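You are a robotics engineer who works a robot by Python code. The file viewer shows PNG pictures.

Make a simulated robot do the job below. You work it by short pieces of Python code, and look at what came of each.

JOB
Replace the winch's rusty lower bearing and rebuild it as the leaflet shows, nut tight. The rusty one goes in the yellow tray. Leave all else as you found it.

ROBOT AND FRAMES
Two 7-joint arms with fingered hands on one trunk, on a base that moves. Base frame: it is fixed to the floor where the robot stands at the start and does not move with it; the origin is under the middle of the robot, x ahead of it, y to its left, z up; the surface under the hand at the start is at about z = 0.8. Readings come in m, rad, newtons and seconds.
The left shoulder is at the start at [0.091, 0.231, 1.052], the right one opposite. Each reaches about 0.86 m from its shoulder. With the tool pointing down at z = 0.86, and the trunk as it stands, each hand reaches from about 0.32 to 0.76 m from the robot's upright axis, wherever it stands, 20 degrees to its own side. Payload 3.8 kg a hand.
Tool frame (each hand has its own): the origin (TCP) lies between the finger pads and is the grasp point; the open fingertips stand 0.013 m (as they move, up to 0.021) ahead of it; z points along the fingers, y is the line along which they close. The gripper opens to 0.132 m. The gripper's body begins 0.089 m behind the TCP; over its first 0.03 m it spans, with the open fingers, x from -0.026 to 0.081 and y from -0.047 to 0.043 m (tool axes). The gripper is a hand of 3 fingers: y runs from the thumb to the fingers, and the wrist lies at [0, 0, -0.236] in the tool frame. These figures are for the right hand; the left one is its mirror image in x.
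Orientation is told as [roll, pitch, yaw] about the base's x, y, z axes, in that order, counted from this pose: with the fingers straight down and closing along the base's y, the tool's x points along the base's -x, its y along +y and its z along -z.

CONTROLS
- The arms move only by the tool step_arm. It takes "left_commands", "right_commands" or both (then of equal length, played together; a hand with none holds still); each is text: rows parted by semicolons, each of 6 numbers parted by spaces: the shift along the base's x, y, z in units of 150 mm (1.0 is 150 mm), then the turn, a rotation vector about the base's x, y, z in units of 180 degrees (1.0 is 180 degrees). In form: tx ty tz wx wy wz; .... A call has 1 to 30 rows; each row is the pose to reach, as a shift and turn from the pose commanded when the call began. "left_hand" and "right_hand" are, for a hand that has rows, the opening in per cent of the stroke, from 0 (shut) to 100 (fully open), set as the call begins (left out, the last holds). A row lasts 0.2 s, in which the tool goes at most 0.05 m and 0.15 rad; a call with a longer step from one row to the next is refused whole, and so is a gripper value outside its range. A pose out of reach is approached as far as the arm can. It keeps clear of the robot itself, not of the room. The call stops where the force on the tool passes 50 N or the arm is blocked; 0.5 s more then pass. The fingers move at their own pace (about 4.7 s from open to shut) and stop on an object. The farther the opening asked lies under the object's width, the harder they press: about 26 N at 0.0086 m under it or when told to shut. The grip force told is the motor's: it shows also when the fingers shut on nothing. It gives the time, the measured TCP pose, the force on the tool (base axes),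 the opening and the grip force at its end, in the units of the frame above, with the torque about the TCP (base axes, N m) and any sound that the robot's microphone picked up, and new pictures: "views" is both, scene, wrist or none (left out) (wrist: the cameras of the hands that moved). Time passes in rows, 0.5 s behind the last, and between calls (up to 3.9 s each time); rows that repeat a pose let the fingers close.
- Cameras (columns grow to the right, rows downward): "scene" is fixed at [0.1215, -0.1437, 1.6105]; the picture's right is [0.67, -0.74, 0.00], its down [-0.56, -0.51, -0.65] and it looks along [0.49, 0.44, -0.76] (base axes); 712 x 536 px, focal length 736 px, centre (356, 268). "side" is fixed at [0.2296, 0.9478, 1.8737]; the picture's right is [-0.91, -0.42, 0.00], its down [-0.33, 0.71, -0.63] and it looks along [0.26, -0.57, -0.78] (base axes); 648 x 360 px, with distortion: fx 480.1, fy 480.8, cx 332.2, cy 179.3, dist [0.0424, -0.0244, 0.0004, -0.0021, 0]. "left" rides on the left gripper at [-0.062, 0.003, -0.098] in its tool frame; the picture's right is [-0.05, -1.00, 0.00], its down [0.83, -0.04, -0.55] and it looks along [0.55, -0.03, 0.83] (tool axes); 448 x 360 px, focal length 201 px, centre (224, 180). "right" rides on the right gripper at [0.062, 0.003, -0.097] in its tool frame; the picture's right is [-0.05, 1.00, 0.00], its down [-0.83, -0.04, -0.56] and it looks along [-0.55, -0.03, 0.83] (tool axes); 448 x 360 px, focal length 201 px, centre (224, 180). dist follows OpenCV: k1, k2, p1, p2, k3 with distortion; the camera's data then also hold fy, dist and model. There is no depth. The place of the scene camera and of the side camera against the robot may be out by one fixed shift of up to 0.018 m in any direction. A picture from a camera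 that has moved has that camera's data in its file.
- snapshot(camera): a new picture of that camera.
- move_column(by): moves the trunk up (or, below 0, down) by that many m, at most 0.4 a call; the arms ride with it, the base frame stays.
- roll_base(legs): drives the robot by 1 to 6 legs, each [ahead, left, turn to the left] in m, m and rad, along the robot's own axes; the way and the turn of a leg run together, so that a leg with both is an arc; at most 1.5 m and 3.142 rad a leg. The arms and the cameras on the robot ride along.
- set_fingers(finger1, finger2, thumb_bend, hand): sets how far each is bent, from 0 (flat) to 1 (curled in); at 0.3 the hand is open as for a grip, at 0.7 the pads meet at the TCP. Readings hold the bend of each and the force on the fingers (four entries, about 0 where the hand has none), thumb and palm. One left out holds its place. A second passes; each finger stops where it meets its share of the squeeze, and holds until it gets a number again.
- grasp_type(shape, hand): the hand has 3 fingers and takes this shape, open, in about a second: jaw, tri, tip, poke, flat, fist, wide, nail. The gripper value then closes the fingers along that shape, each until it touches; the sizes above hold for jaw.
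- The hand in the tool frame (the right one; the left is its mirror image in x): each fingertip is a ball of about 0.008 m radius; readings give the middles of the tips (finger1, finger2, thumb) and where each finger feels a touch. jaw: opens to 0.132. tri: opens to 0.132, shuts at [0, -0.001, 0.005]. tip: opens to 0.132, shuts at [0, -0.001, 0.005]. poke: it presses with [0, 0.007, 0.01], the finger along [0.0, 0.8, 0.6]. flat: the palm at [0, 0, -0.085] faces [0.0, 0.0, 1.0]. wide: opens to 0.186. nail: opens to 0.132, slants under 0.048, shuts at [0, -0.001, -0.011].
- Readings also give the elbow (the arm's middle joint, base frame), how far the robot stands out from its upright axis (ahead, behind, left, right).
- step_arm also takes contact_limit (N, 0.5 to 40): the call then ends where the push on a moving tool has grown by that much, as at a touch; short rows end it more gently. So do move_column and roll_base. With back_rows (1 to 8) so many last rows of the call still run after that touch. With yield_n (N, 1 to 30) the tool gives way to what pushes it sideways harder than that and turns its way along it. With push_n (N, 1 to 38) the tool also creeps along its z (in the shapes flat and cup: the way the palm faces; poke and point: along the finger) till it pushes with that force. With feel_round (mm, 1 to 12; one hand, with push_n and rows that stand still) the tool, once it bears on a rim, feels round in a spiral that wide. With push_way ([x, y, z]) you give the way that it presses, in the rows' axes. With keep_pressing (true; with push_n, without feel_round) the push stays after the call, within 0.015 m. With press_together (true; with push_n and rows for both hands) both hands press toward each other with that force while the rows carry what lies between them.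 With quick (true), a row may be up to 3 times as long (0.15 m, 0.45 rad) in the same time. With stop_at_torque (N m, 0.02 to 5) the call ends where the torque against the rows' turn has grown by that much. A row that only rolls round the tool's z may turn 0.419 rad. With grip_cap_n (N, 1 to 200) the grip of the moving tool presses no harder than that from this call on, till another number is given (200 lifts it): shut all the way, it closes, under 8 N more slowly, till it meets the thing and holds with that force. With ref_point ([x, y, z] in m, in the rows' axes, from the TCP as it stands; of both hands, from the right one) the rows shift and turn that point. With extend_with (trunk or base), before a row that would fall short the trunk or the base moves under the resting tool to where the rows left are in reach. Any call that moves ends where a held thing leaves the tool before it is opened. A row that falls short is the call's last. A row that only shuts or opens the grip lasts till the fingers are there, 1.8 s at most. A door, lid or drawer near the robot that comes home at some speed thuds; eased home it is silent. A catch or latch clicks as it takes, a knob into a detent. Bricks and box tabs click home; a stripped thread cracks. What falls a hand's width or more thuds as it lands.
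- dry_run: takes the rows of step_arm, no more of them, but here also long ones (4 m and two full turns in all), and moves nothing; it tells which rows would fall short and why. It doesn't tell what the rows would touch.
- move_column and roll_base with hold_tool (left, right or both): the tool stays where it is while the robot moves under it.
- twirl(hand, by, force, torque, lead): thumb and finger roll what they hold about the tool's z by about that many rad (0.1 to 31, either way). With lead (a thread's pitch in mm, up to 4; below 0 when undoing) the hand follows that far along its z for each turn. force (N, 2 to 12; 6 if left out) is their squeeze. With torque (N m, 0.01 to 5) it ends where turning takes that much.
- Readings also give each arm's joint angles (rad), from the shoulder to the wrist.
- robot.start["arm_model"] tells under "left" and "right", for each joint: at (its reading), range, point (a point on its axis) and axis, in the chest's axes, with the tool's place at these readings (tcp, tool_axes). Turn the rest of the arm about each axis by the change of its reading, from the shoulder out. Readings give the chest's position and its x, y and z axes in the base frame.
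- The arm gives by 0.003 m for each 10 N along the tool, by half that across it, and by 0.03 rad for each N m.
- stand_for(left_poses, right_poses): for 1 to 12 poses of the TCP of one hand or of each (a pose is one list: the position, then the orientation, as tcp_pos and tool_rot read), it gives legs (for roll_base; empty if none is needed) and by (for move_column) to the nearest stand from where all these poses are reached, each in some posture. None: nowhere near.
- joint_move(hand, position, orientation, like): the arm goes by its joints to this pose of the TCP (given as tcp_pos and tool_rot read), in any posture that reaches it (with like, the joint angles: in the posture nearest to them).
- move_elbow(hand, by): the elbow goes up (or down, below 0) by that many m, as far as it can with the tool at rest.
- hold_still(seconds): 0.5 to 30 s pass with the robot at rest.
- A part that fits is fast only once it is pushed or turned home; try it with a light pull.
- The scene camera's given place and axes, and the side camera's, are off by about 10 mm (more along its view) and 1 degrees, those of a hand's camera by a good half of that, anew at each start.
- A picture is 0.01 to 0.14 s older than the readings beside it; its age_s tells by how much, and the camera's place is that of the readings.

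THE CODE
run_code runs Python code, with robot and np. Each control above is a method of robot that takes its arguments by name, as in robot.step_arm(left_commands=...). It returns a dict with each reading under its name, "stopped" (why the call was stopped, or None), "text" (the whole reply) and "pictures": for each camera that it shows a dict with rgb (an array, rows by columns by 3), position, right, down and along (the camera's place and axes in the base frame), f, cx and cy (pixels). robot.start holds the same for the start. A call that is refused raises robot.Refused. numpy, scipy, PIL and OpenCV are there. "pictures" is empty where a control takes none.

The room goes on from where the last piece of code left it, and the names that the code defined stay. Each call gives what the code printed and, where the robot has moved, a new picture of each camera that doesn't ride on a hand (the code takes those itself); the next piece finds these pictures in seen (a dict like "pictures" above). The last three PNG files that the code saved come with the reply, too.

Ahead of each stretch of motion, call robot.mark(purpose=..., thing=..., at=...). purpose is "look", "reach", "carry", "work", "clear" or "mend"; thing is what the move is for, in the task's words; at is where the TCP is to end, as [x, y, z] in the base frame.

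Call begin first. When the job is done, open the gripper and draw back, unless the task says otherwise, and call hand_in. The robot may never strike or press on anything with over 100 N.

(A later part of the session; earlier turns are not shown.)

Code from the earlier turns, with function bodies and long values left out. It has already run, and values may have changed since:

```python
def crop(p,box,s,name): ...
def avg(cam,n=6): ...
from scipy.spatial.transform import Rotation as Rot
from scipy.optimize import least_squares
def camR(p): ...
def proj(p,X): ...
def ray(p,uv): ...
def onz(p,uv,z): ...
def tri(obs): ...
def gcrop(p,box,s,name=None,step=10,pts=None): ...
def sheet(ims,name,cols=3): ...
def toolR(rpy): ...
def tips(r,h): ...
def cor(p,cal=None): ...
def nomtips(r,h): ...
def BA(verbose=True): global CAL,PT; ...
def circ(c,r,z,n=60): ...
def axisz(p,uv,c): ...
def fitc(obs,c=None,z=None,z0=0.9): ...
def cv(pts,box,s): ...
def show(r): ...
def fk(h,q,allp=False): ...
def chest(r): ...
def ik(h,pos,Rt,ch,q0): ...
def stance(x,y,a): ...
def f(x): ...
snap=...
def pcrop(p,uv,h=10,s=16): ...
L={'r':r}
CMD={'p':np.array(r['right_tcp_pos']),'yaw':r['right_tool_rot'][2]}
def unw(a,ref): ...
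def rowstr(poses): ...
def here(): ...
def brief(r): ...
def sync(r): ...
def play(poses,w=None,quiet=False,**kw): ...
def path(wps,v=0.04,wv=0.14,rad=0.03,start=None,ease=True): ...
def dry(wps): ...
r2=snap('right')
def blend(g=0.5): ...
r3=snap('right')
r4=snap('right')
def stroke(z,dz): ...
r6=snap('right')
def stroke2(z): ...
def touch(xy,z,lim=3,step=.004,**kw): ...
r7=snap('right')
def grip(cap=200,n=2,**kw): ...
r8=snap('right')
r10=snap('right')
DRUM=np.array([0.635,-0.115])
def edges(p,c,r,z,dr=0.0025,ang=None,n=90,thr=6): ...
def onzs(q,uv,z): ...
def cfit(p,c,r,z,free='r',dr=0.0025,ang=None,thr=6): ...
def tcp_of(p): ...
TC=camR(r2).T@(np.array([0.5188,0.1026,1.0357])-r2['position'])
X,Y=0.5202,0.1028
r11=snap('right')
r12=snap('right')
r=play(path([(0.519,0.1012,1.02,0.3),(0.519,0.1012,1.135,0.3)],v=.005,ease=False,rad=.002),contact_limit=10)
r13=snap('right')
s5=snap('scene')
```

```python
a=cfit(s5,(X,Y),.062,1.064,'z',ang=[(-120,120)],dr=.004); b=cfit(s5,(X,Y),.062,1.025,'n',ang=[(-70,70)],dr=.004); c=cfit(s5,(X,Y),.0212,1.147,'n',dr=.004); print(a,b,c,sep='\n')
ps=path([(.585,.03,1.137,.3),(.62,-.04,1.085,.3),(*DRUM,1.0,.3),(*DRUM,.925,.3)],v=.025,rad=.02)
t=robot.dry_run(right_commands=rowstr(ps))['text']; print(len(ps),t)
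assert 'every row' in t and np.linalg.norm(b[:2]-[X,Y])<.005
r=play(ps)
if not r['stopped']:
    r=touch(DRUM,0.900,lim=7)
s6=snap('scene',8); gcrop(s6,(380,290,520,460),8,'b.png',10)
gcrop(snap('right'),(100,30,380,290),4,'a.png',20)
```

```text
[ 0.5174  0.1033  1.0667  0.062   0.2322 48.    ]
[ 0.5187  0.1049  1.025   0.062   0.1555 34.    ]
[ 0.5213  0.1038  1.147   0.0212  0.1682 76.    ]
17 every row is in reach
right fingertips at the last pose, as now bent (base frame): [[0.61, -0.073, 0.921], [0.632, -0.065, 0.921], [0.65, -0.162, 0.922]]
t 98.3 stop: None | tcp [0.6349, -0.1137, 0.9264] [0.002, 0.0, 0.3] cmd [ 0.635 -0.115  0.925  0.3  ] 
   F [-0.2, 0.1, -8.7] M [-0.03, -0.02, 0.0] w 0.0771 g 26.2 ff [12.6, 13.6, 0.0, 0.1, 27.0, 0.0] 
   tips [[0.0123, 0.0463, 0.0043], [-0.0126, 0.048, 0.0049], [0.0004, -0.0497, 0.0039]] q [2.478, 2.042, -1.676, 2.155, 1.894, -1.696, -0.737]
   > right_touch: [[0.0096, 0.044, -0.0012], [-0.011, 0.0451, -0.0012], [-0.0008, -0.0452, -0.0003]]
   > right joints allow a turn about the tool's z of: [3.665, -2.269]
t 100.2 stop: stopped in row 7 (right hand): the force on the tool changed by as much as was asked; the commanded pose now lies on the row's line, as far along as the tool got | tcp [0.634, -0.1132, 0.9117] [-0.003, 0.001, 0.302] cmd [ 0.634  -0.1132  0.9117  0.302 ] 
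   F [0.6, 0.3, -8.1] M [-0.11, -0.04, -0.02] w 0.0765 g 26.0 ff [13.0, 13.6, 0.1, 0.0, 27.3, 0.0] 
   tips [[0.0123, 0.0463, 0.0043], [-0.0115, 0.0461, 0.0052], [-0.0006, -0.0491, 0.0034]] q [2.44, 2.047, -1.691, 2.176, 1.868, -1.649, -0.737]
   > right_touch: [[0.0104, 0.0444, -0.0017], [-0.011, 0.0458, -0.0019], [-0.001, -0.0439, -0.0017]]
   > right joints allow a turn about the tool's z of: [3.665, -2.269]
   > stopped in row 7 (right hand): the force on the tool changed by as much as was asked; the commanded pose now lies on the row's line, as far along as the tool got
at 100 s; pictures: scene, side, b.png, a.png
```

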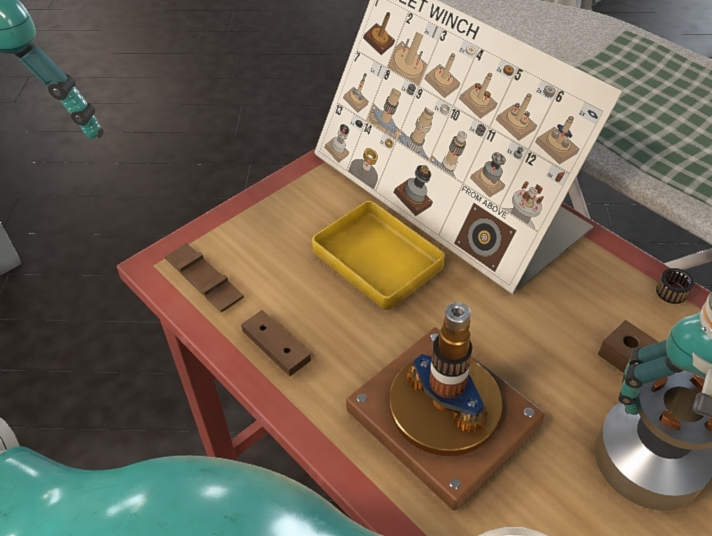

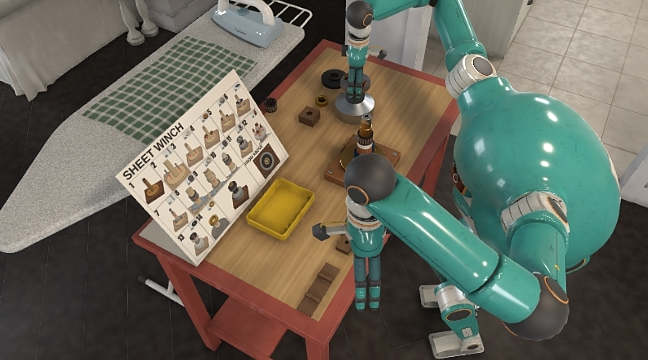

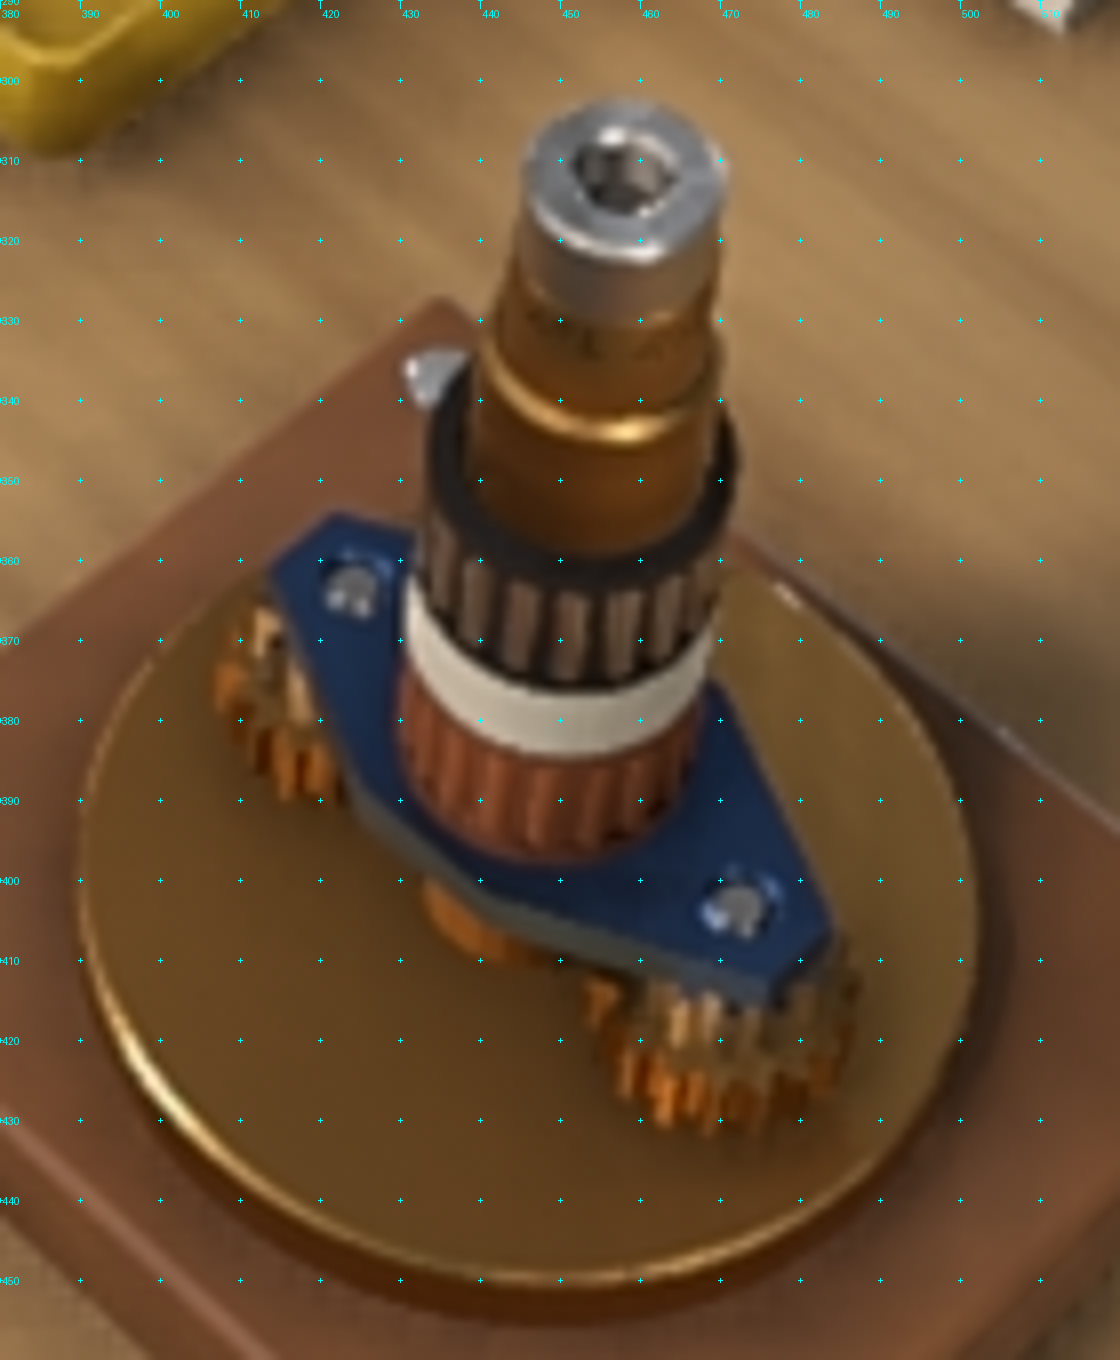

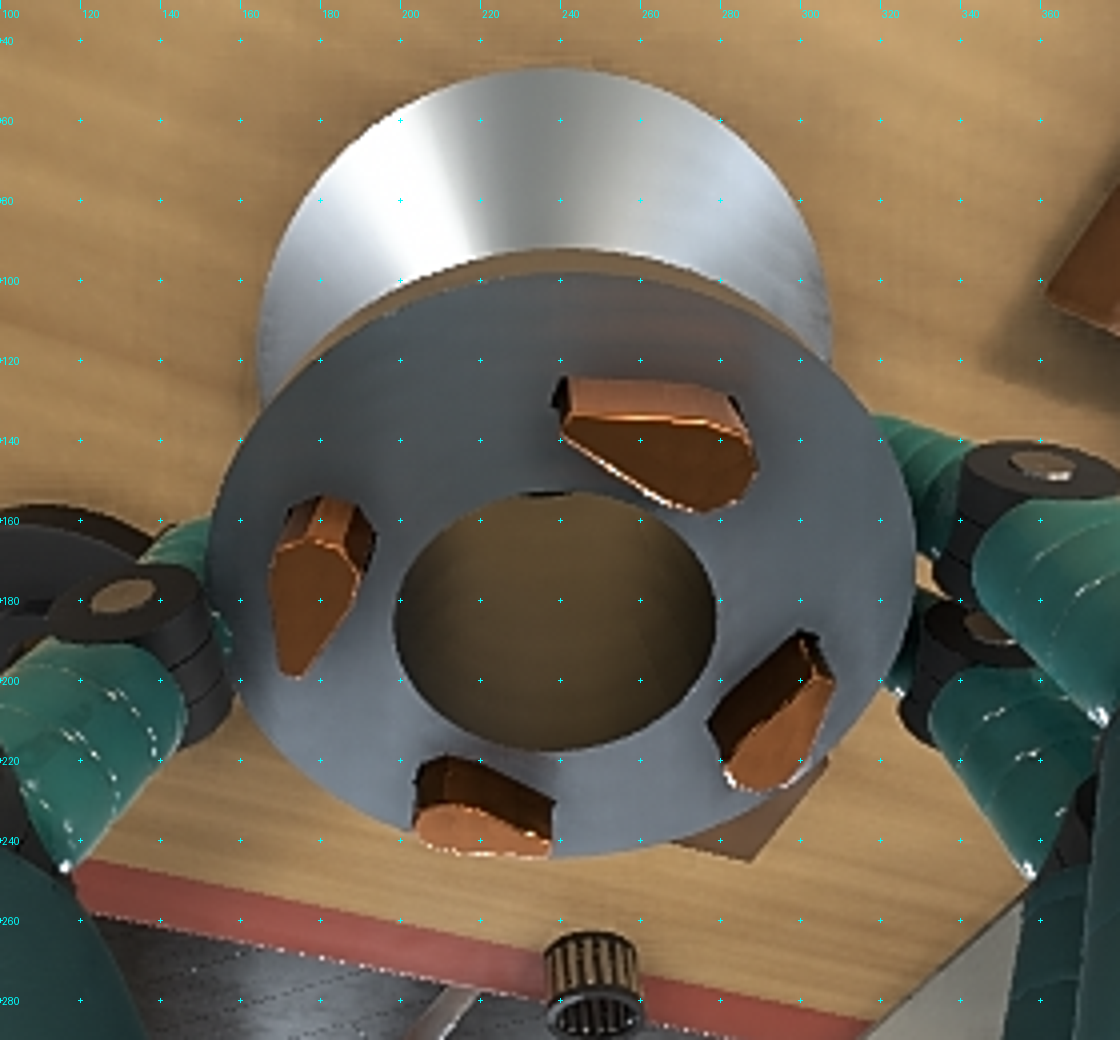

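```python
play([here()+[0,0,-.002,0]],quiet=True); print(L['r']['right_contact_force'],L['r']['right_tcp_pos'])
robot.mark(purpose='clear',thing='winch drum',at=[*DRUM,0.97])
play([here()],w=0.106); blend(.6); DRUMPOSE=here().copy(); pdrum=snap('right')
b6=(380,290)
def zr(p,pts,r):
    def f(x): return [np.linalg.norm(onz(cor(p),uv,x[0])[:2]-[X,Y])-r for uv in pts]
    s=least_squares(f,[axisz(cor(p),pts[0],(X,Y))[2]+0.025],x_scale=.01); return round(s.x[0],4),np.round(s.fun,4)
print('ub top',zr(s6,cv([(580,594),(470,555),(690,570)],b6,8),.0207))
print('ub bottom',zr(s6,cv([(570,692),(460,655),(680,660)],b6,8),.0207))
print('spacer bottom',zr(s6,cv([(560,757),(450,722),(670,725)],b6,8),.0207))
print('lb bottom',zr(s6,cv([(550,866),(440,828),(650,836)],b6,8),.0207))
print('shoulder',zr(s6,cv([(610,438),(515,405),(690,410)],b6,8),.016))
print('thread top',zr(s6,cv([(620,322),(540,292),(690,300)],b6,8),.0135))
gcrop(pdrum,(100,30,380,290),4,'a.png',20)
gcrop(pdrum,(225,250,275,300),16,'b.png',10)
```

```text
[-0.4, -0.1, -4.6] [0.6342, -0.1145, 0.9104]
t 103.0 stop: None | tcp [0.6336, -0.1135, 0.9082] [-0.001, -0.001, 0.302] cmd [ 0.634  -0.1132  0.9097  0.302 ] 
   F [-0.1, -0.4, 0.2] M [0.01, -0.01, -0.03] w 0.1068 g 0.1 ff [0.0, 0.0, 0.0, 0.0, 0.1, 0.0] 
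   tips [[0.0122, 0.0617, 0.0054], [-0.0124, 0.0603, 0.0049], [0.0, -0.0621, 0.0038]] q [2.435, 2.051, -1.689, 2.18, 1.864, -1.644, -0.74]
   > right_mean force: [-0.23, 0.37, -1.16]
   > right joints allow a turn about the tool's z of: [3.665, -2.269]
ub top (np.float64(0.9458), array([-0.0005,  0.0006,  0.0001]))
ub bottom (np.float64(0.9226), array([-0.0004,  0.0006, -0.0002]))
spacer bottom (np.float64(0.9062), array([-0.0006,  0.0009, -0.0002]))
lb bottom (np.float64(0.8786), array([-0.0003,  0.0003,  0.0001]))
shoulder (np.float64(0.9752), array([ 0.    ,  0.0003, -0.0004]))
thread top (np.float64(0.9968), array([ 0.0001,  0.0002, -0.0004]))
at 103 s; pictures: scene, side, a.png, b.png
```

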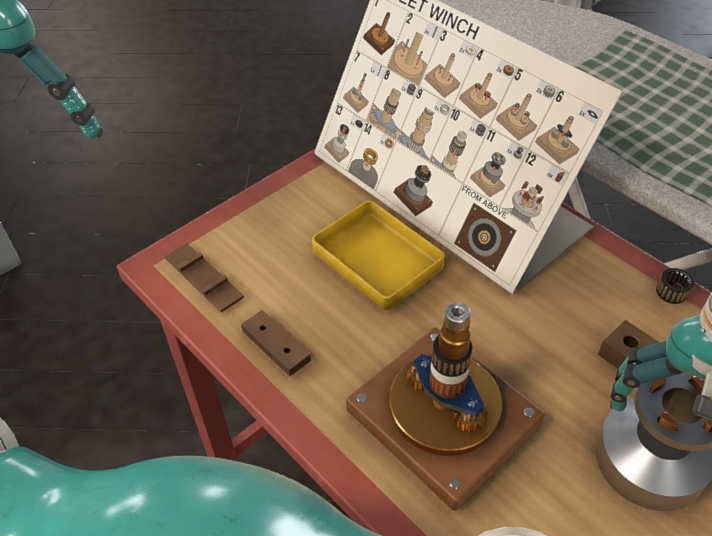

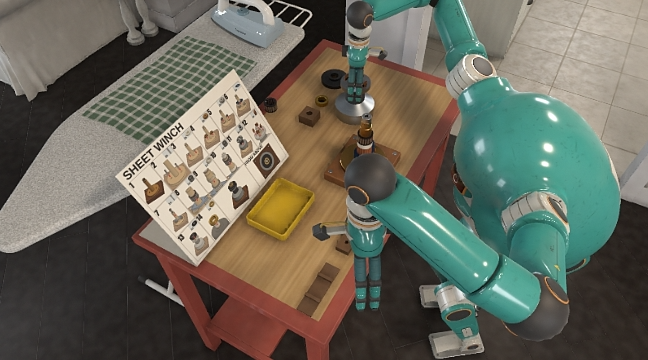

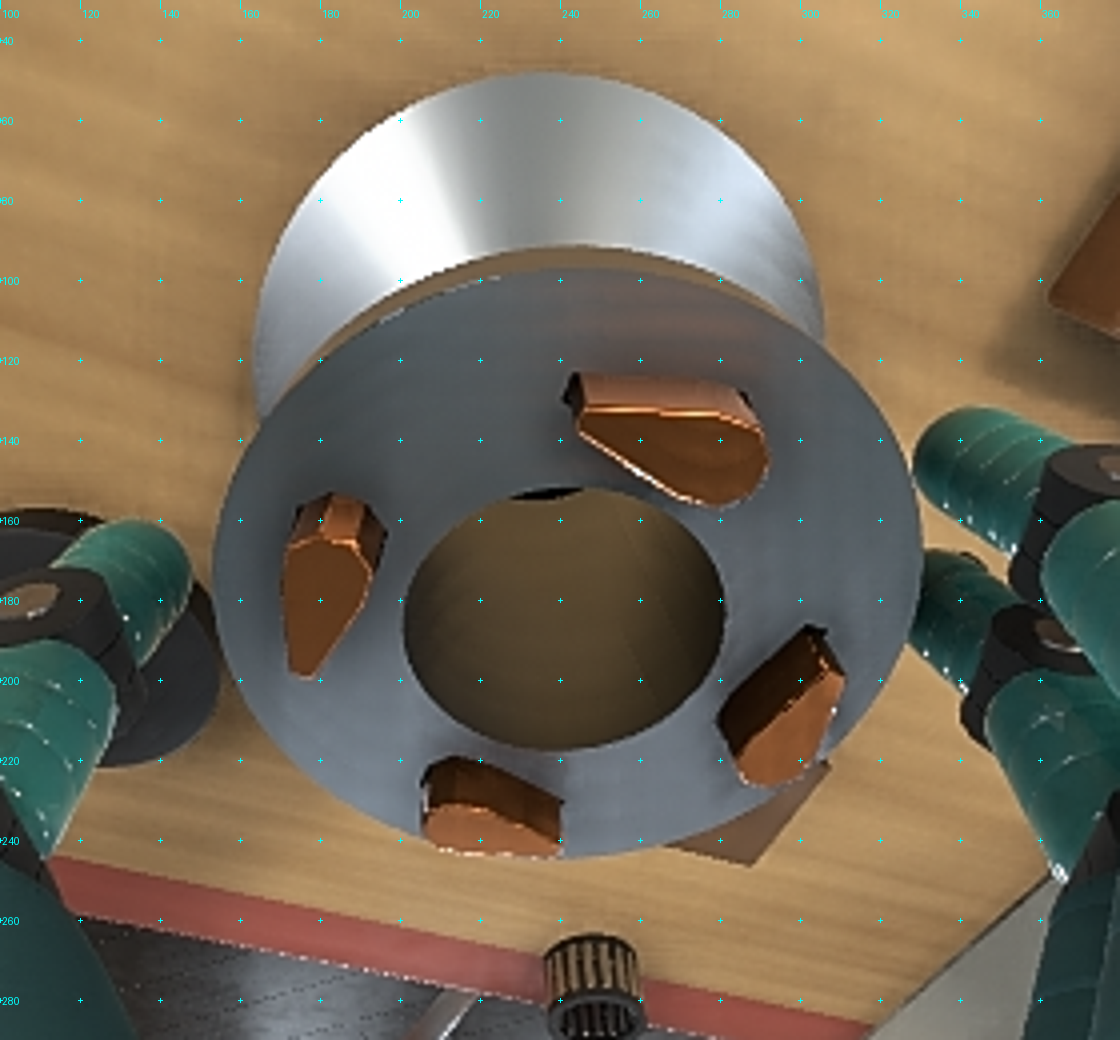

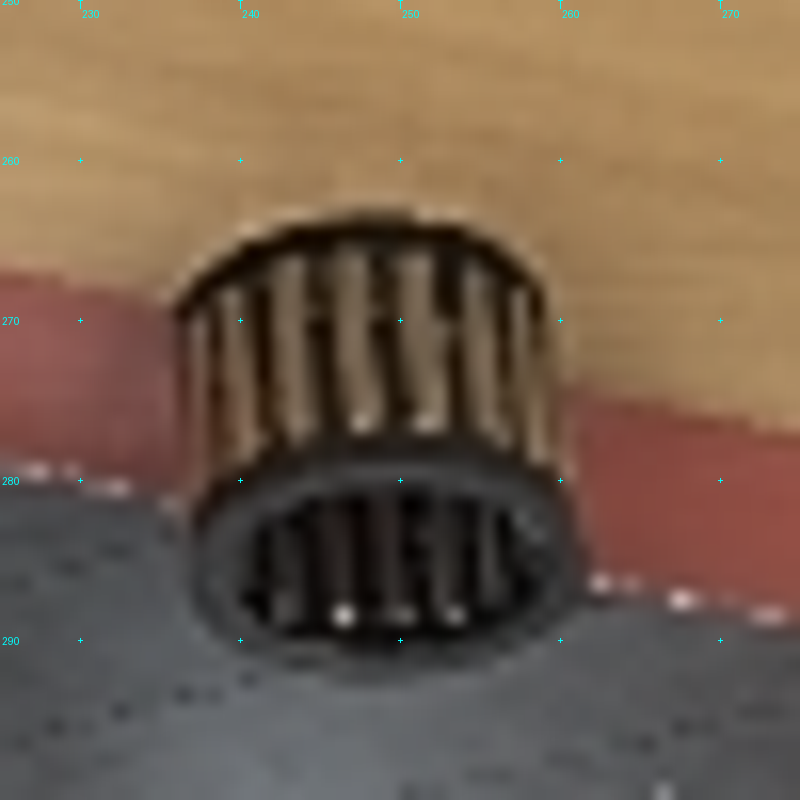

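```python
CMD['tilt']=0.0
def ori(yaw,tilt): return Rot.from_euler('xyz',[0,-tilt,yaw])
def p5(p):
    p=np.array(p,float); return p if len(p)==5 else np.append(p,0.)
def rowstr(poses):
    out=[]
    for p in poses:
        p=p5(p); d=(p[:3]-CMD['p'])/0.15
        if abs(p[4]-CMD['tilt'])<1e-9: w=np.array([0,0,p[3]-CMD['yaw']])
        else:
            assert abs(p[3]-CMD['yaw'])<2.9
            w=(ori(p[3],p[4])*ori(CMD['yaw'],CMD['tilt']).inv()).as_rotvec()
        out.append('%.5f %.5f %.5f %.5f %.5f %.5f'%(*d,*(w/np.pi)))
    return '; '.join(out)
def here(): return np.array([*CMD['p'],CMD['yaw'],CMD['tilt']])
def sync(r):
    CMD['p']=np.array(r['right_tcp_pos']); y=unw(r['right_tool_rot'][2],CMD['yaw'])
    if abs(y-CMD['yaw'])>.015: CMD['yaw']=unw(r['right_tool_rot'][2],0.-r['right_joint angles'][6])
    if abs(-r['right_tool_rot'][1]-CMD['tilt'])>.02: CMD['tilt']=-r['right_tool_rot'][1]
def play(poses,w=None,quiet=False,**kw):
    if w is not None: kw['right_hand']=float(np.clip(w/0.132*100,0,100))
    r=robot.step_arm(right_commands=rowstr(poses),**kw); L['r']=r; e=p5(poses[-1])
    CMD['p']=e[:3].copy(); CMD['yaw']=float(e[3]); CMD['tilt']=float(e[4])
    if r['stopped'] or 'push_n' in kw or 'yield_n' in kw: sync(r)
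    if not quiet: brief(r)
    return r
def path(wps,v=0.04,wv=0.14,rad=0.03,start=None,ease=True):
    pts=[here() if start is None else p5(start)]+[p5(w) for w in wps]
    dense=[pts[0]]
    for i in range(1,len(pts)-1):
        a,b,c=pts[i-1:i+2]; la=np.linalg.norm((b-a)[:3])+1e-9; lc=np.linalg.norm((c-b)[:3])+1e-9
        p0=b+(a-b)*min(.5,rad/la); p1=b+(c-b)*min(.5,rad/lc)
        for t in np.linspace(0,1,9): dense.append((1-t)**2*p0+2*t*(1-t)*b+t*t*p1)
    dense.append(pts[-1]); D=np.array(dense); d=np.diff(D,axis=0)
    s=np.concatenate([[0],np.cumsum(np.maximum(np.linalg.norm(d[:,:3],axis=1)/v,np.linalg.norm(d[:,3:],axis=1)/wv)+1e-9)])
    n=int(np.ceil(s[-1]+(1 if ease and s[-1]>1 else 0))); wts=np.ones(n)
    if ease and n>2: wts[0]=wts[-1]=.5
    u=np.cumsum(wts)/wts.sum()*s[-1]
    return [np.array([np.interp(x,s,D[:,k]) for k in range(5)]) for x in u]
def at(x,y,z): return np.array([x,y,z,CMD['yaw'],CMD['tilt']])
def touch(xy,z,lim=3,step=.004,**kw): return play(path([at(xy[0],xy[1],z)],v=step,ease=False),contact_limit=lim,**kw)
def go(wps,w=None,v=.04,rad=.03,**kw):
    ps=path(wps,v=v,rad=rad); t=robot.dry_run(right_commands=rowstr(ps))['text']
    assert 'every row' in t,t
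    return play(ps,w=w,**kw)
robot.mark(purpose='reach',thing='upper bearing',at=[X,Y,0.9405])
go([at(*DRUMPOSE[:2],0.97)],quiet=True)
go([(0.59,-0.02,1.045,0.8),(X,Y,1.045,1.5),(X,Y,1.0,1.5)],w=0.060,rad=.02)
r14=snap('right'); gcrop(r14,(120,60,360,260),5,'a.png',20); print(tcp_of(r14))
print(cfit(r14,(X,Y),.013,1.009,dr=.003))
```

```text
t 106.7 stop: None | tcp [0.5201, 0.1016, 0.9991] [-0.002, -0.001, 1.499] cmd [0.5202 0.1028 1.     1.5    0.    ] 
   F [-0.2, -0.2, -0.2] M [-0.03, 0.0, -0.02] w 0.0595 g 0.0 ff [0.0, 0.0, 0.0, 0.1, 0.0, 0.0] 
   tips [[0.0127, 0.0362, 0.0044], [-0.0132, 0.0376, 0.0051], [0.0004, -0.0387, 0.004]] q [2.55, 1.344, -1.407, 2.138, 2.154, -1.649, -1.192]
   > right joints allow a turn about the tool's z of: [4.189, -1.92]
[0.5211 0.1026 0.9975]
[ 0.5181  0.1033  1.009   0.013   0.1349 78.    ]
at 107 s; pictures: scene, side, a.png
```

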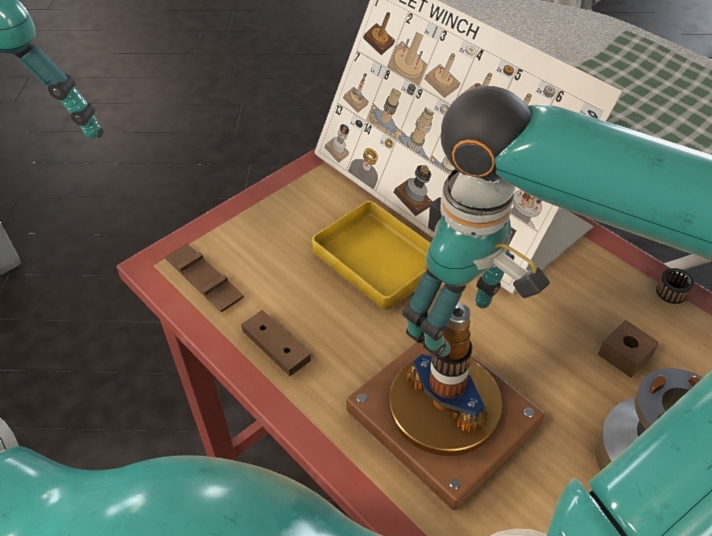

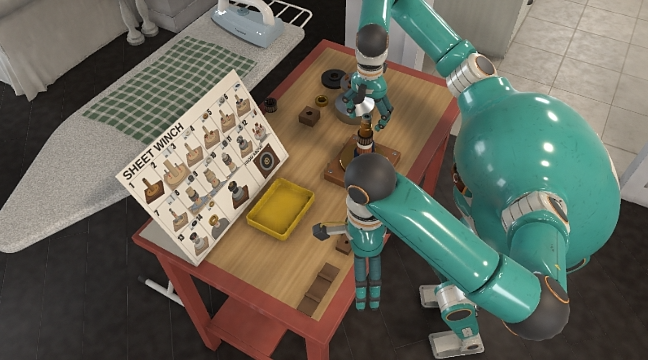

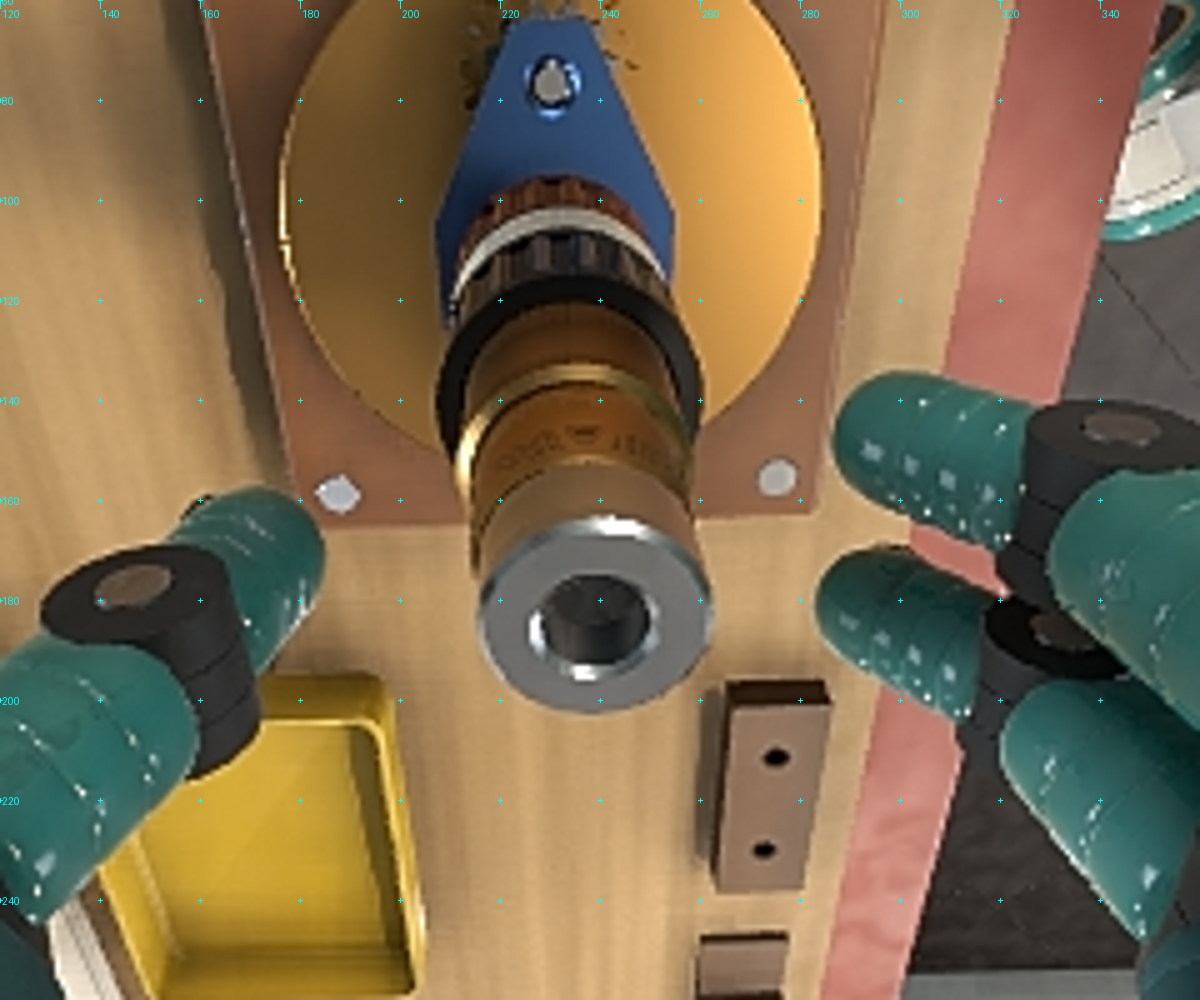

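```python
RCT=toolR([0.001,0,-2.454]).T@camR(r2)
def toolR_of(p): return camR(p)@RCT.T
def rel(p,c): return toolR_of(p).T@(np.array(c[:3])-tcp_of(p))
print('TC check',-RCT@TC)
for n,p in dict(r2=r2,r3=r3,r4=r4,r6=r6,r7=r7,r8=r8,r10=r10,r11=r11,r14=r14).items():
    c=cfit(p,(X,Y),.013,1.009,dr=.003); cz=cfit(p,c,.013,1.009,'z',dr=.001)
    print(n,c,rel(p,c),'| z-free',cz[:3],rel(p,cz))
c=cfit(r8,(X,Y),.022,.988,dr=.002,thr=2,ang=[(-110,110)]); print('boss',c,rel(r8,c))
c=cfit(r11,(X,Y),.0212,.966,dr=.002,ang=[(-110,110)]); print('bore',c,rel(r11,c))
c=cfit(r3,(X,Y),.022,1.002,dr=.002); print('nut',c,rel(r3,c))
```

```text
TC check [ 0.0629  0.0039 -0.0982]
r2 [ 0.5204  0.1016  1.009   0.0128  0.1252 87.    ] [0.0005 0.0018 0.0267] | z-free [0.5197 0.101  1.0073] [-0.0003  0.0018  0.0284]
r3 [ 0.5203  0.1006  1.009   0.0129  0.1601 74.    ] [-0.0004  0.0016 -0.0086] | z-free [0.5203 0.1008 1.0088] [-0.0004  0.0014 -0.0084]
r4 [ 0.5212  0.1031  1.009   0.0128  0.1268 81.    ] [ 0.0006  0.0012 -0.0104] | z-free [0.5209 0.1023 1.0079] [-0.0002  0.0011 -0.0093]
r6 [ 0.52    0.1017  1.009   0.0122  0.1325 55.    ] [-0.0001  0.0006 -0.0026] | z-free [0.5196 0.1025 1.0084] [-0.0006 -0.0001 -0.0019]
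r7 [ 0.5187  0.1043  1.009   0.0132  0.0607 90.    ] [0.0024 0.0008 0.0247] | z-free [0.5179 0.1041 1.0106] [0.0032 0.0008 0.0231]
r8 [ 0.5203  0.104   1.009   0.0132  0.0771 81.    ] [ 0.0012  0.002  -0.0331] | z-free [0.5193 0.1036 1.0101] [ 0.0022  0.0019 -0.0342]
r10 [ 0.5187  0.1035  1.009   0.013   0.1156 79.    ] [0.0002 0.0005 0.002 ] | z-free [0.5186 0.1036 1.0092] [0.0003 0.0005 0.0017]
r11 [ 0.5219  0.1042  1.009   0.0137  0.1695 77.    ] [-0.003   0.0031 -0.0556] | z-free [0.5194 0.1031 1.0108] [-0.0003  0.0028 -0.0574]
r14 [ 0.5181  0.1033  1.009   0.013   0.1349 78.    ] [-0.0005  0.003  -0.0115] | z-free [0.5182 0.103  1.0095] [-0.0002  0.0029 -0.012 ]
boss [ 0.5201  0.103   0.988   0.0225  0.0933 54.    ] [ 0.0017  0.0011 -0.0121]
bore [ 0.5206  0.1028  0.966   0.0218  0.0486 55.    ] [-0.0014  0.0022 -0.0126]
nut [ 0.5202  0.1011  1.002   0.0222  0.2154 81.    ] [-0.0003  0.0011 -0.0016]
at 107 s; pictures: none, as the robot has not moved
```

```python
CMD['p']+=np.array([0.0018,-0.0003,-0.001])
play(path([at(X,Y,0.9405)],v=.025),w=0.054)
grip(10,3)
r15=snap('right'); gcrop(r15,(120,90,360,340),4.5,'a.png',20); gcrop(snap('scene'),(380,260,540,440),6,'b.png',20)
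c=cfit(r15,(X,Y),.0205,.9475,dr=.002,ang=[(-110,-50),(50,110)]); print(c,rel(r15,c))
c=cfit(r15,(X,Y),.013,1.009,'z',dr=.003); print(c,rel(r15,c))
```

```text
t 107.9 stop: None | tcp [0.5201, 0.1033, 0.9412] [-0.002, 0.0, 1.497] cmd [0.5202 0.1028 0.9405 1.5    0.    ] 
   F [0.4, 0.7, -0.4] M [-0.01, 0.01, 0.0] w 0.055 g 0.2 ff [0.0, 0.1, 0.0, 0.1, 0.0, 0.0] 
   tips [[0.0118, 0.0347, 0.005], [-0.0119, 0.0341, 0.0055], [0.0001, -0.0362, 0.0042]] q [2.461, 1.347, -1.468, 2.239, 2.039, -1.527, -1.154]
   > right joints allow a turn about the tool's z of: [4.189, -1.92]
t 110.2 stop: None | tcp [0.5203, 0.1031, 0.9414] [-0.002, 0.0, 1.497] cmd [0.5202 0.1028 0.9405 1.5    0.    ] 
   F [-0.1, 0.0, -0.4] M [0.0, 0.0, -0.01] w 0.036 g 8.1 ff [2.7, 2.7, 0.1, 0.0, 5.9, 0.1] 
   tips [[0.0118, 0.0245, 0.0057], [-0.0122, 0.0265, 0.005], [-0.0006, -0.0265, 0.0041]] q [2.461, 1.347, -1.468, 2.239, 2.039, -1.527, -1.155]
   > right_mean force: [0.27, -0.12, 0.15]
   > right_touch: [[0.0083, 0.0195, 0.0054], [-0.0089, 0.0201, 0.0054], [-0.0019, -0.02, 0.0034]]
   > right joints allow a turn about the tool's z of: [4.189, -1.92]
[ 0.5208  0.1049  0.9475  0.0197  0.0786 21.    ] [-0.0011  0.0003 -0.0083]
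[ 0.5192  0.0972  1.0115  0.013   0.3903 55.    ] [ 0.0068  0.0012 -0.0723]
at 110 s; pictures: scene, side, a.png, b.png
```

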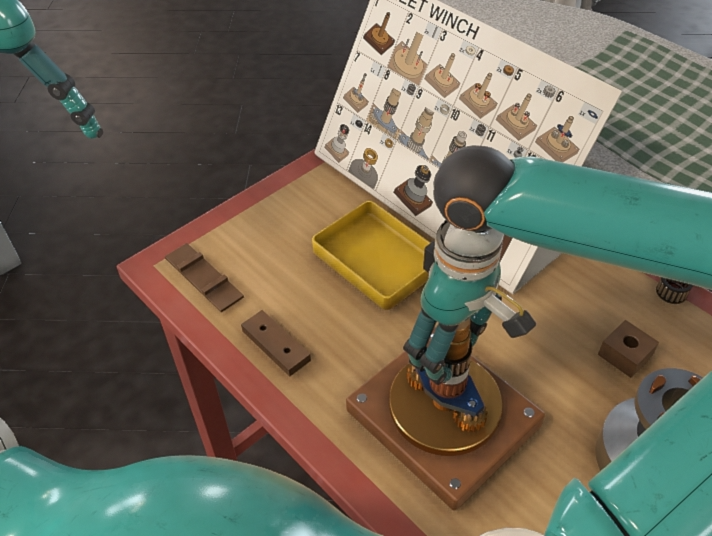

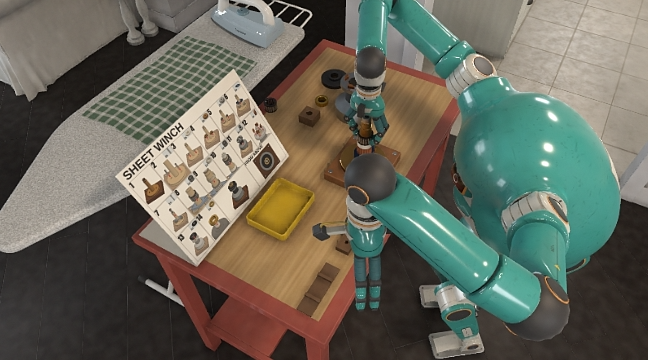

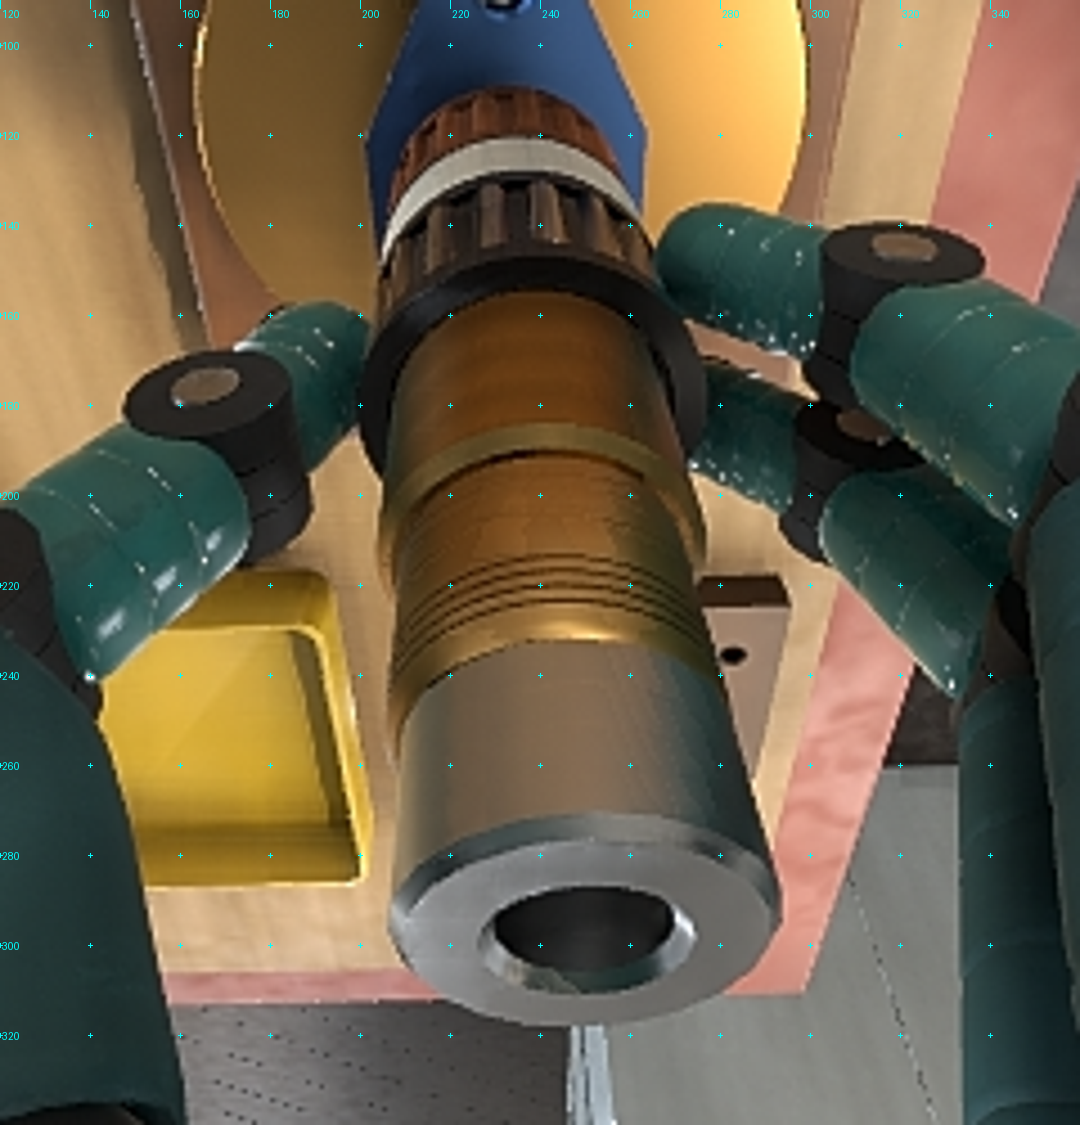

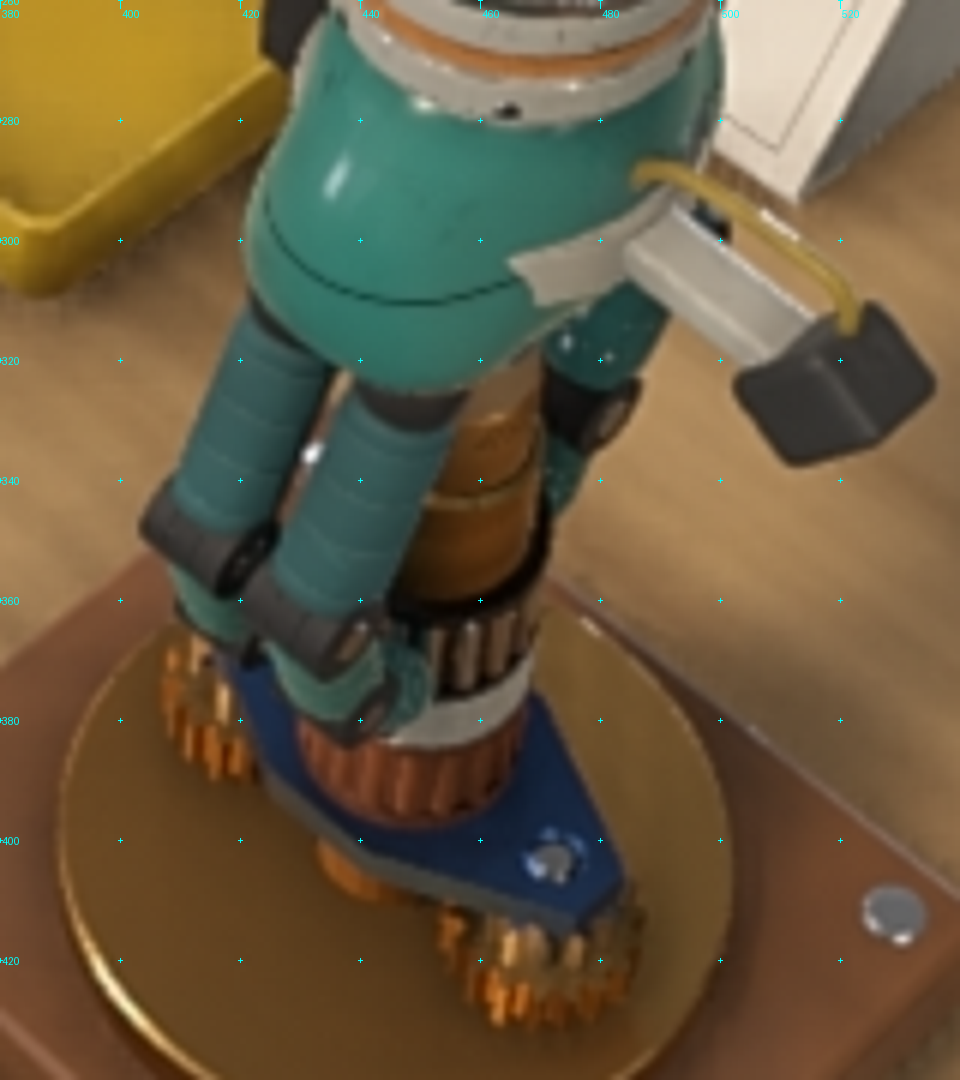

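```python
UB=np.array([0.672,0.035])
robot.mark(purpose='carry',thing='upper bearing',at=[*UB,0.82])
r=play(path([at(X,Y,1.04)],v=.005,ease=False),contact_limit=8)
r16=snap('right'); gcrop(r16,(120,60,360,260),5,'a.png',20); s7=snap('scene'); gcrop(s7,(380,240,540,420),6,'b.png',20)
```

```text
t 114.6 stop: None | tcp [0.5193, 0.1025, 1.04] [-0.002, -0.001, 1.497] cmd [0.5202 0.1028 1.04   1.5    0.    ] 
   F [0.0, -0.1, -0.8] M [-0.03, 0.0, 0.01] w 0.0359 g 7.2 ff [3.3, 2.9, 0.0, 0.1, 5.7, 0.0] 
   tips [[0.0118, 0.0245, 0.0057], [-0.0122, 0.0265, 0.005], [-0.0006, -0.0265, 0.0041]] q [2.621, 1.323, -1.372, 2.04, 2.227, -1.744, -1.208]
   > right_touch: [[0.0069, 0.021, 0.0053], [-0.0076, 0.0198, 0.0051], [-0.0013, -0.0199, 0.0039]]
   > right joints allow a turn about the tool's z of: [4.363, -1.92]
at 115 s; pictures: scene, side, a.png, b.png
```

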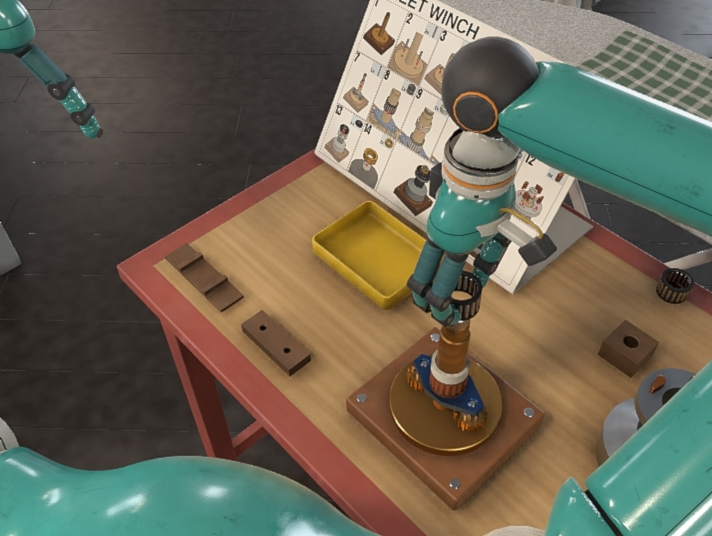

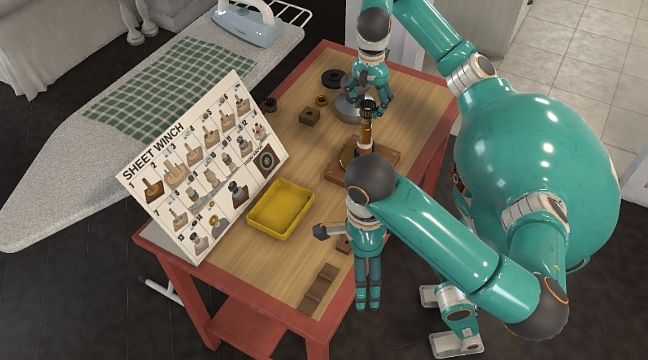

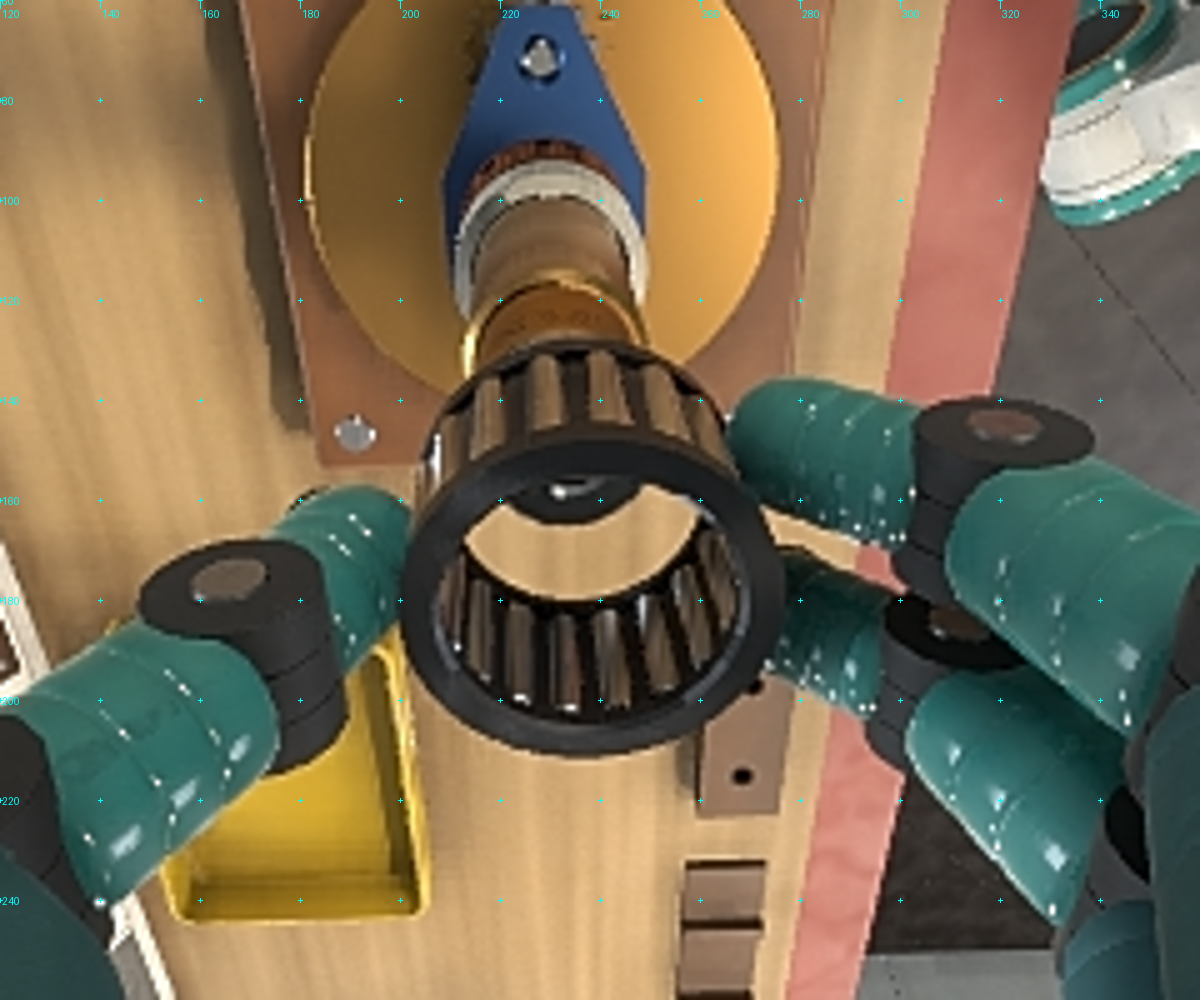

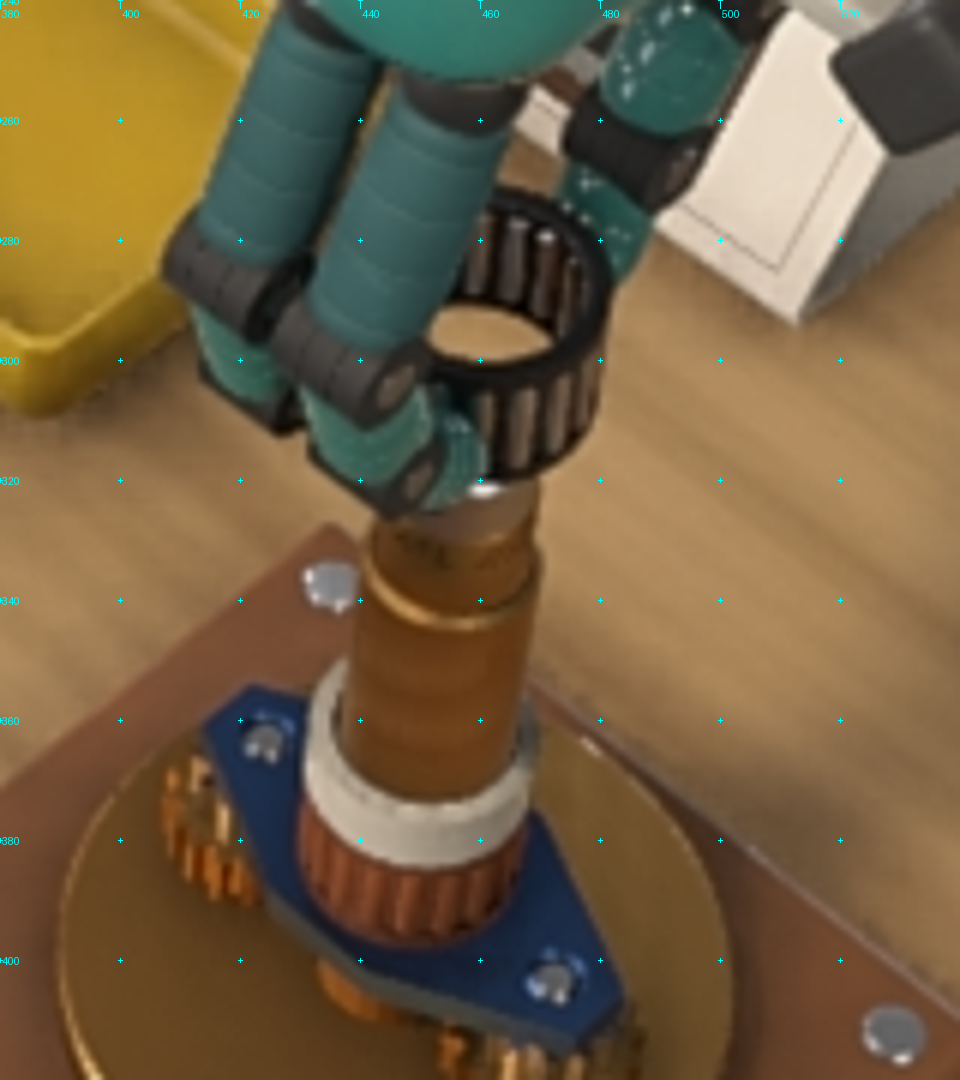

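```python
c=cfit(r16,(X,Y),.0205,1.047,'z',dr=.002); print('in hand',c,rel(r16,c))
go([at(0.60,0.07,1.04),at(*UB,0.93),at(*UB,0.83)],rad=.04)
r=touch(UB,0.812,lim=2.5)
r17=snap('right'); gcrop(r17,(120,60,360,260),5,'a.png',20)
c=cfit(r17,UB,.0205,.827,'z',dr=.003); print('in hand',c,rel(r17,c))
s8=snap('scene',8); gcrop(s8,(400,290,500,420),9,'b.png',10)
```

```text
in hand [ 0.52    0.104   1.045   0.0205  0.1933 43.    ] [-0.001   0.0004 -0.005 ]
t 116.9 stop: None | tcp [0.6732, 0.0318, 0.829] [-0.002, 0.0, 1.497] cmd [0.672 0.035 0.83  1.5   0.   ] 
   F [0.1, -0.7, 0.0] M [-0.03, 0.0, 0.02] w 0.0349 g 6.5 ff [3.6, 3.4, 0.0, 0.0, 6.2, 0.0] 
   tips [[0.0118, 0.0245, 0.0057], [-0.0122, 0.026, 0.0059], [-0.0006, -0.0265, 0.0041]] q [2.157, 1.545, -1.623, 1.99, 1.765, -1.377, -1.679]
   > right_touch: [[0.0075, 0.0203, 0.0053], [-0.0086, 0.0205, 0.0054], [-0.0014, -0.0198, 0.0035]]
   > right joints allow a turn about the tool's z of: [4.712, -1.222]
t 118.4 stop: stopped in row 5 (right hand): the force on the tool changed by as much as was asked; the commanded pose now lies on the row's line, as far along as the tool got | tcp [0.6727, 0.0336, 0.8173] [-0.002, 0.0, 1.497] cmd [0.6727 0.0336 0.8173 1.5    0.    ] 
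   F [-0.1, -0.9, 0.1] M [-0.02, 0.0, 0.02] w 0.0347 g 8.2 ff [4.5, 3.8, 0.1, 0.1, 7.5, 0.0] 
   tips [[0.0118, 0.0245, 0.0057], [-0.0122, 0.026, 0.0059], [-0.0007, -0.026, 0.0038]] q [2.131, 1.534, -1.625, 1.993, 1.744, -1.354, -1.669]
   > right_touch: [[0.0081, 0.0205, 0.0061], [-0.0083, 0.0201, 0.0058], [-0.0008, -0.0192, 0.0043]]
   > right joints allow a turn about the tool's z of: [4.712, -1.222]
   > stopped in row 5 (right hand): the force on the tool changed by as much as was asked; the commanded pose now lies on the row's line, as far along as the tool got
in hand [ 0.671   0.0302  0.8344  0.0205  0.2691 83.    ] [ 0.0049  0.0022 -0.0171]
at 118 s; pictures: scene, side, a.png, b.png
```

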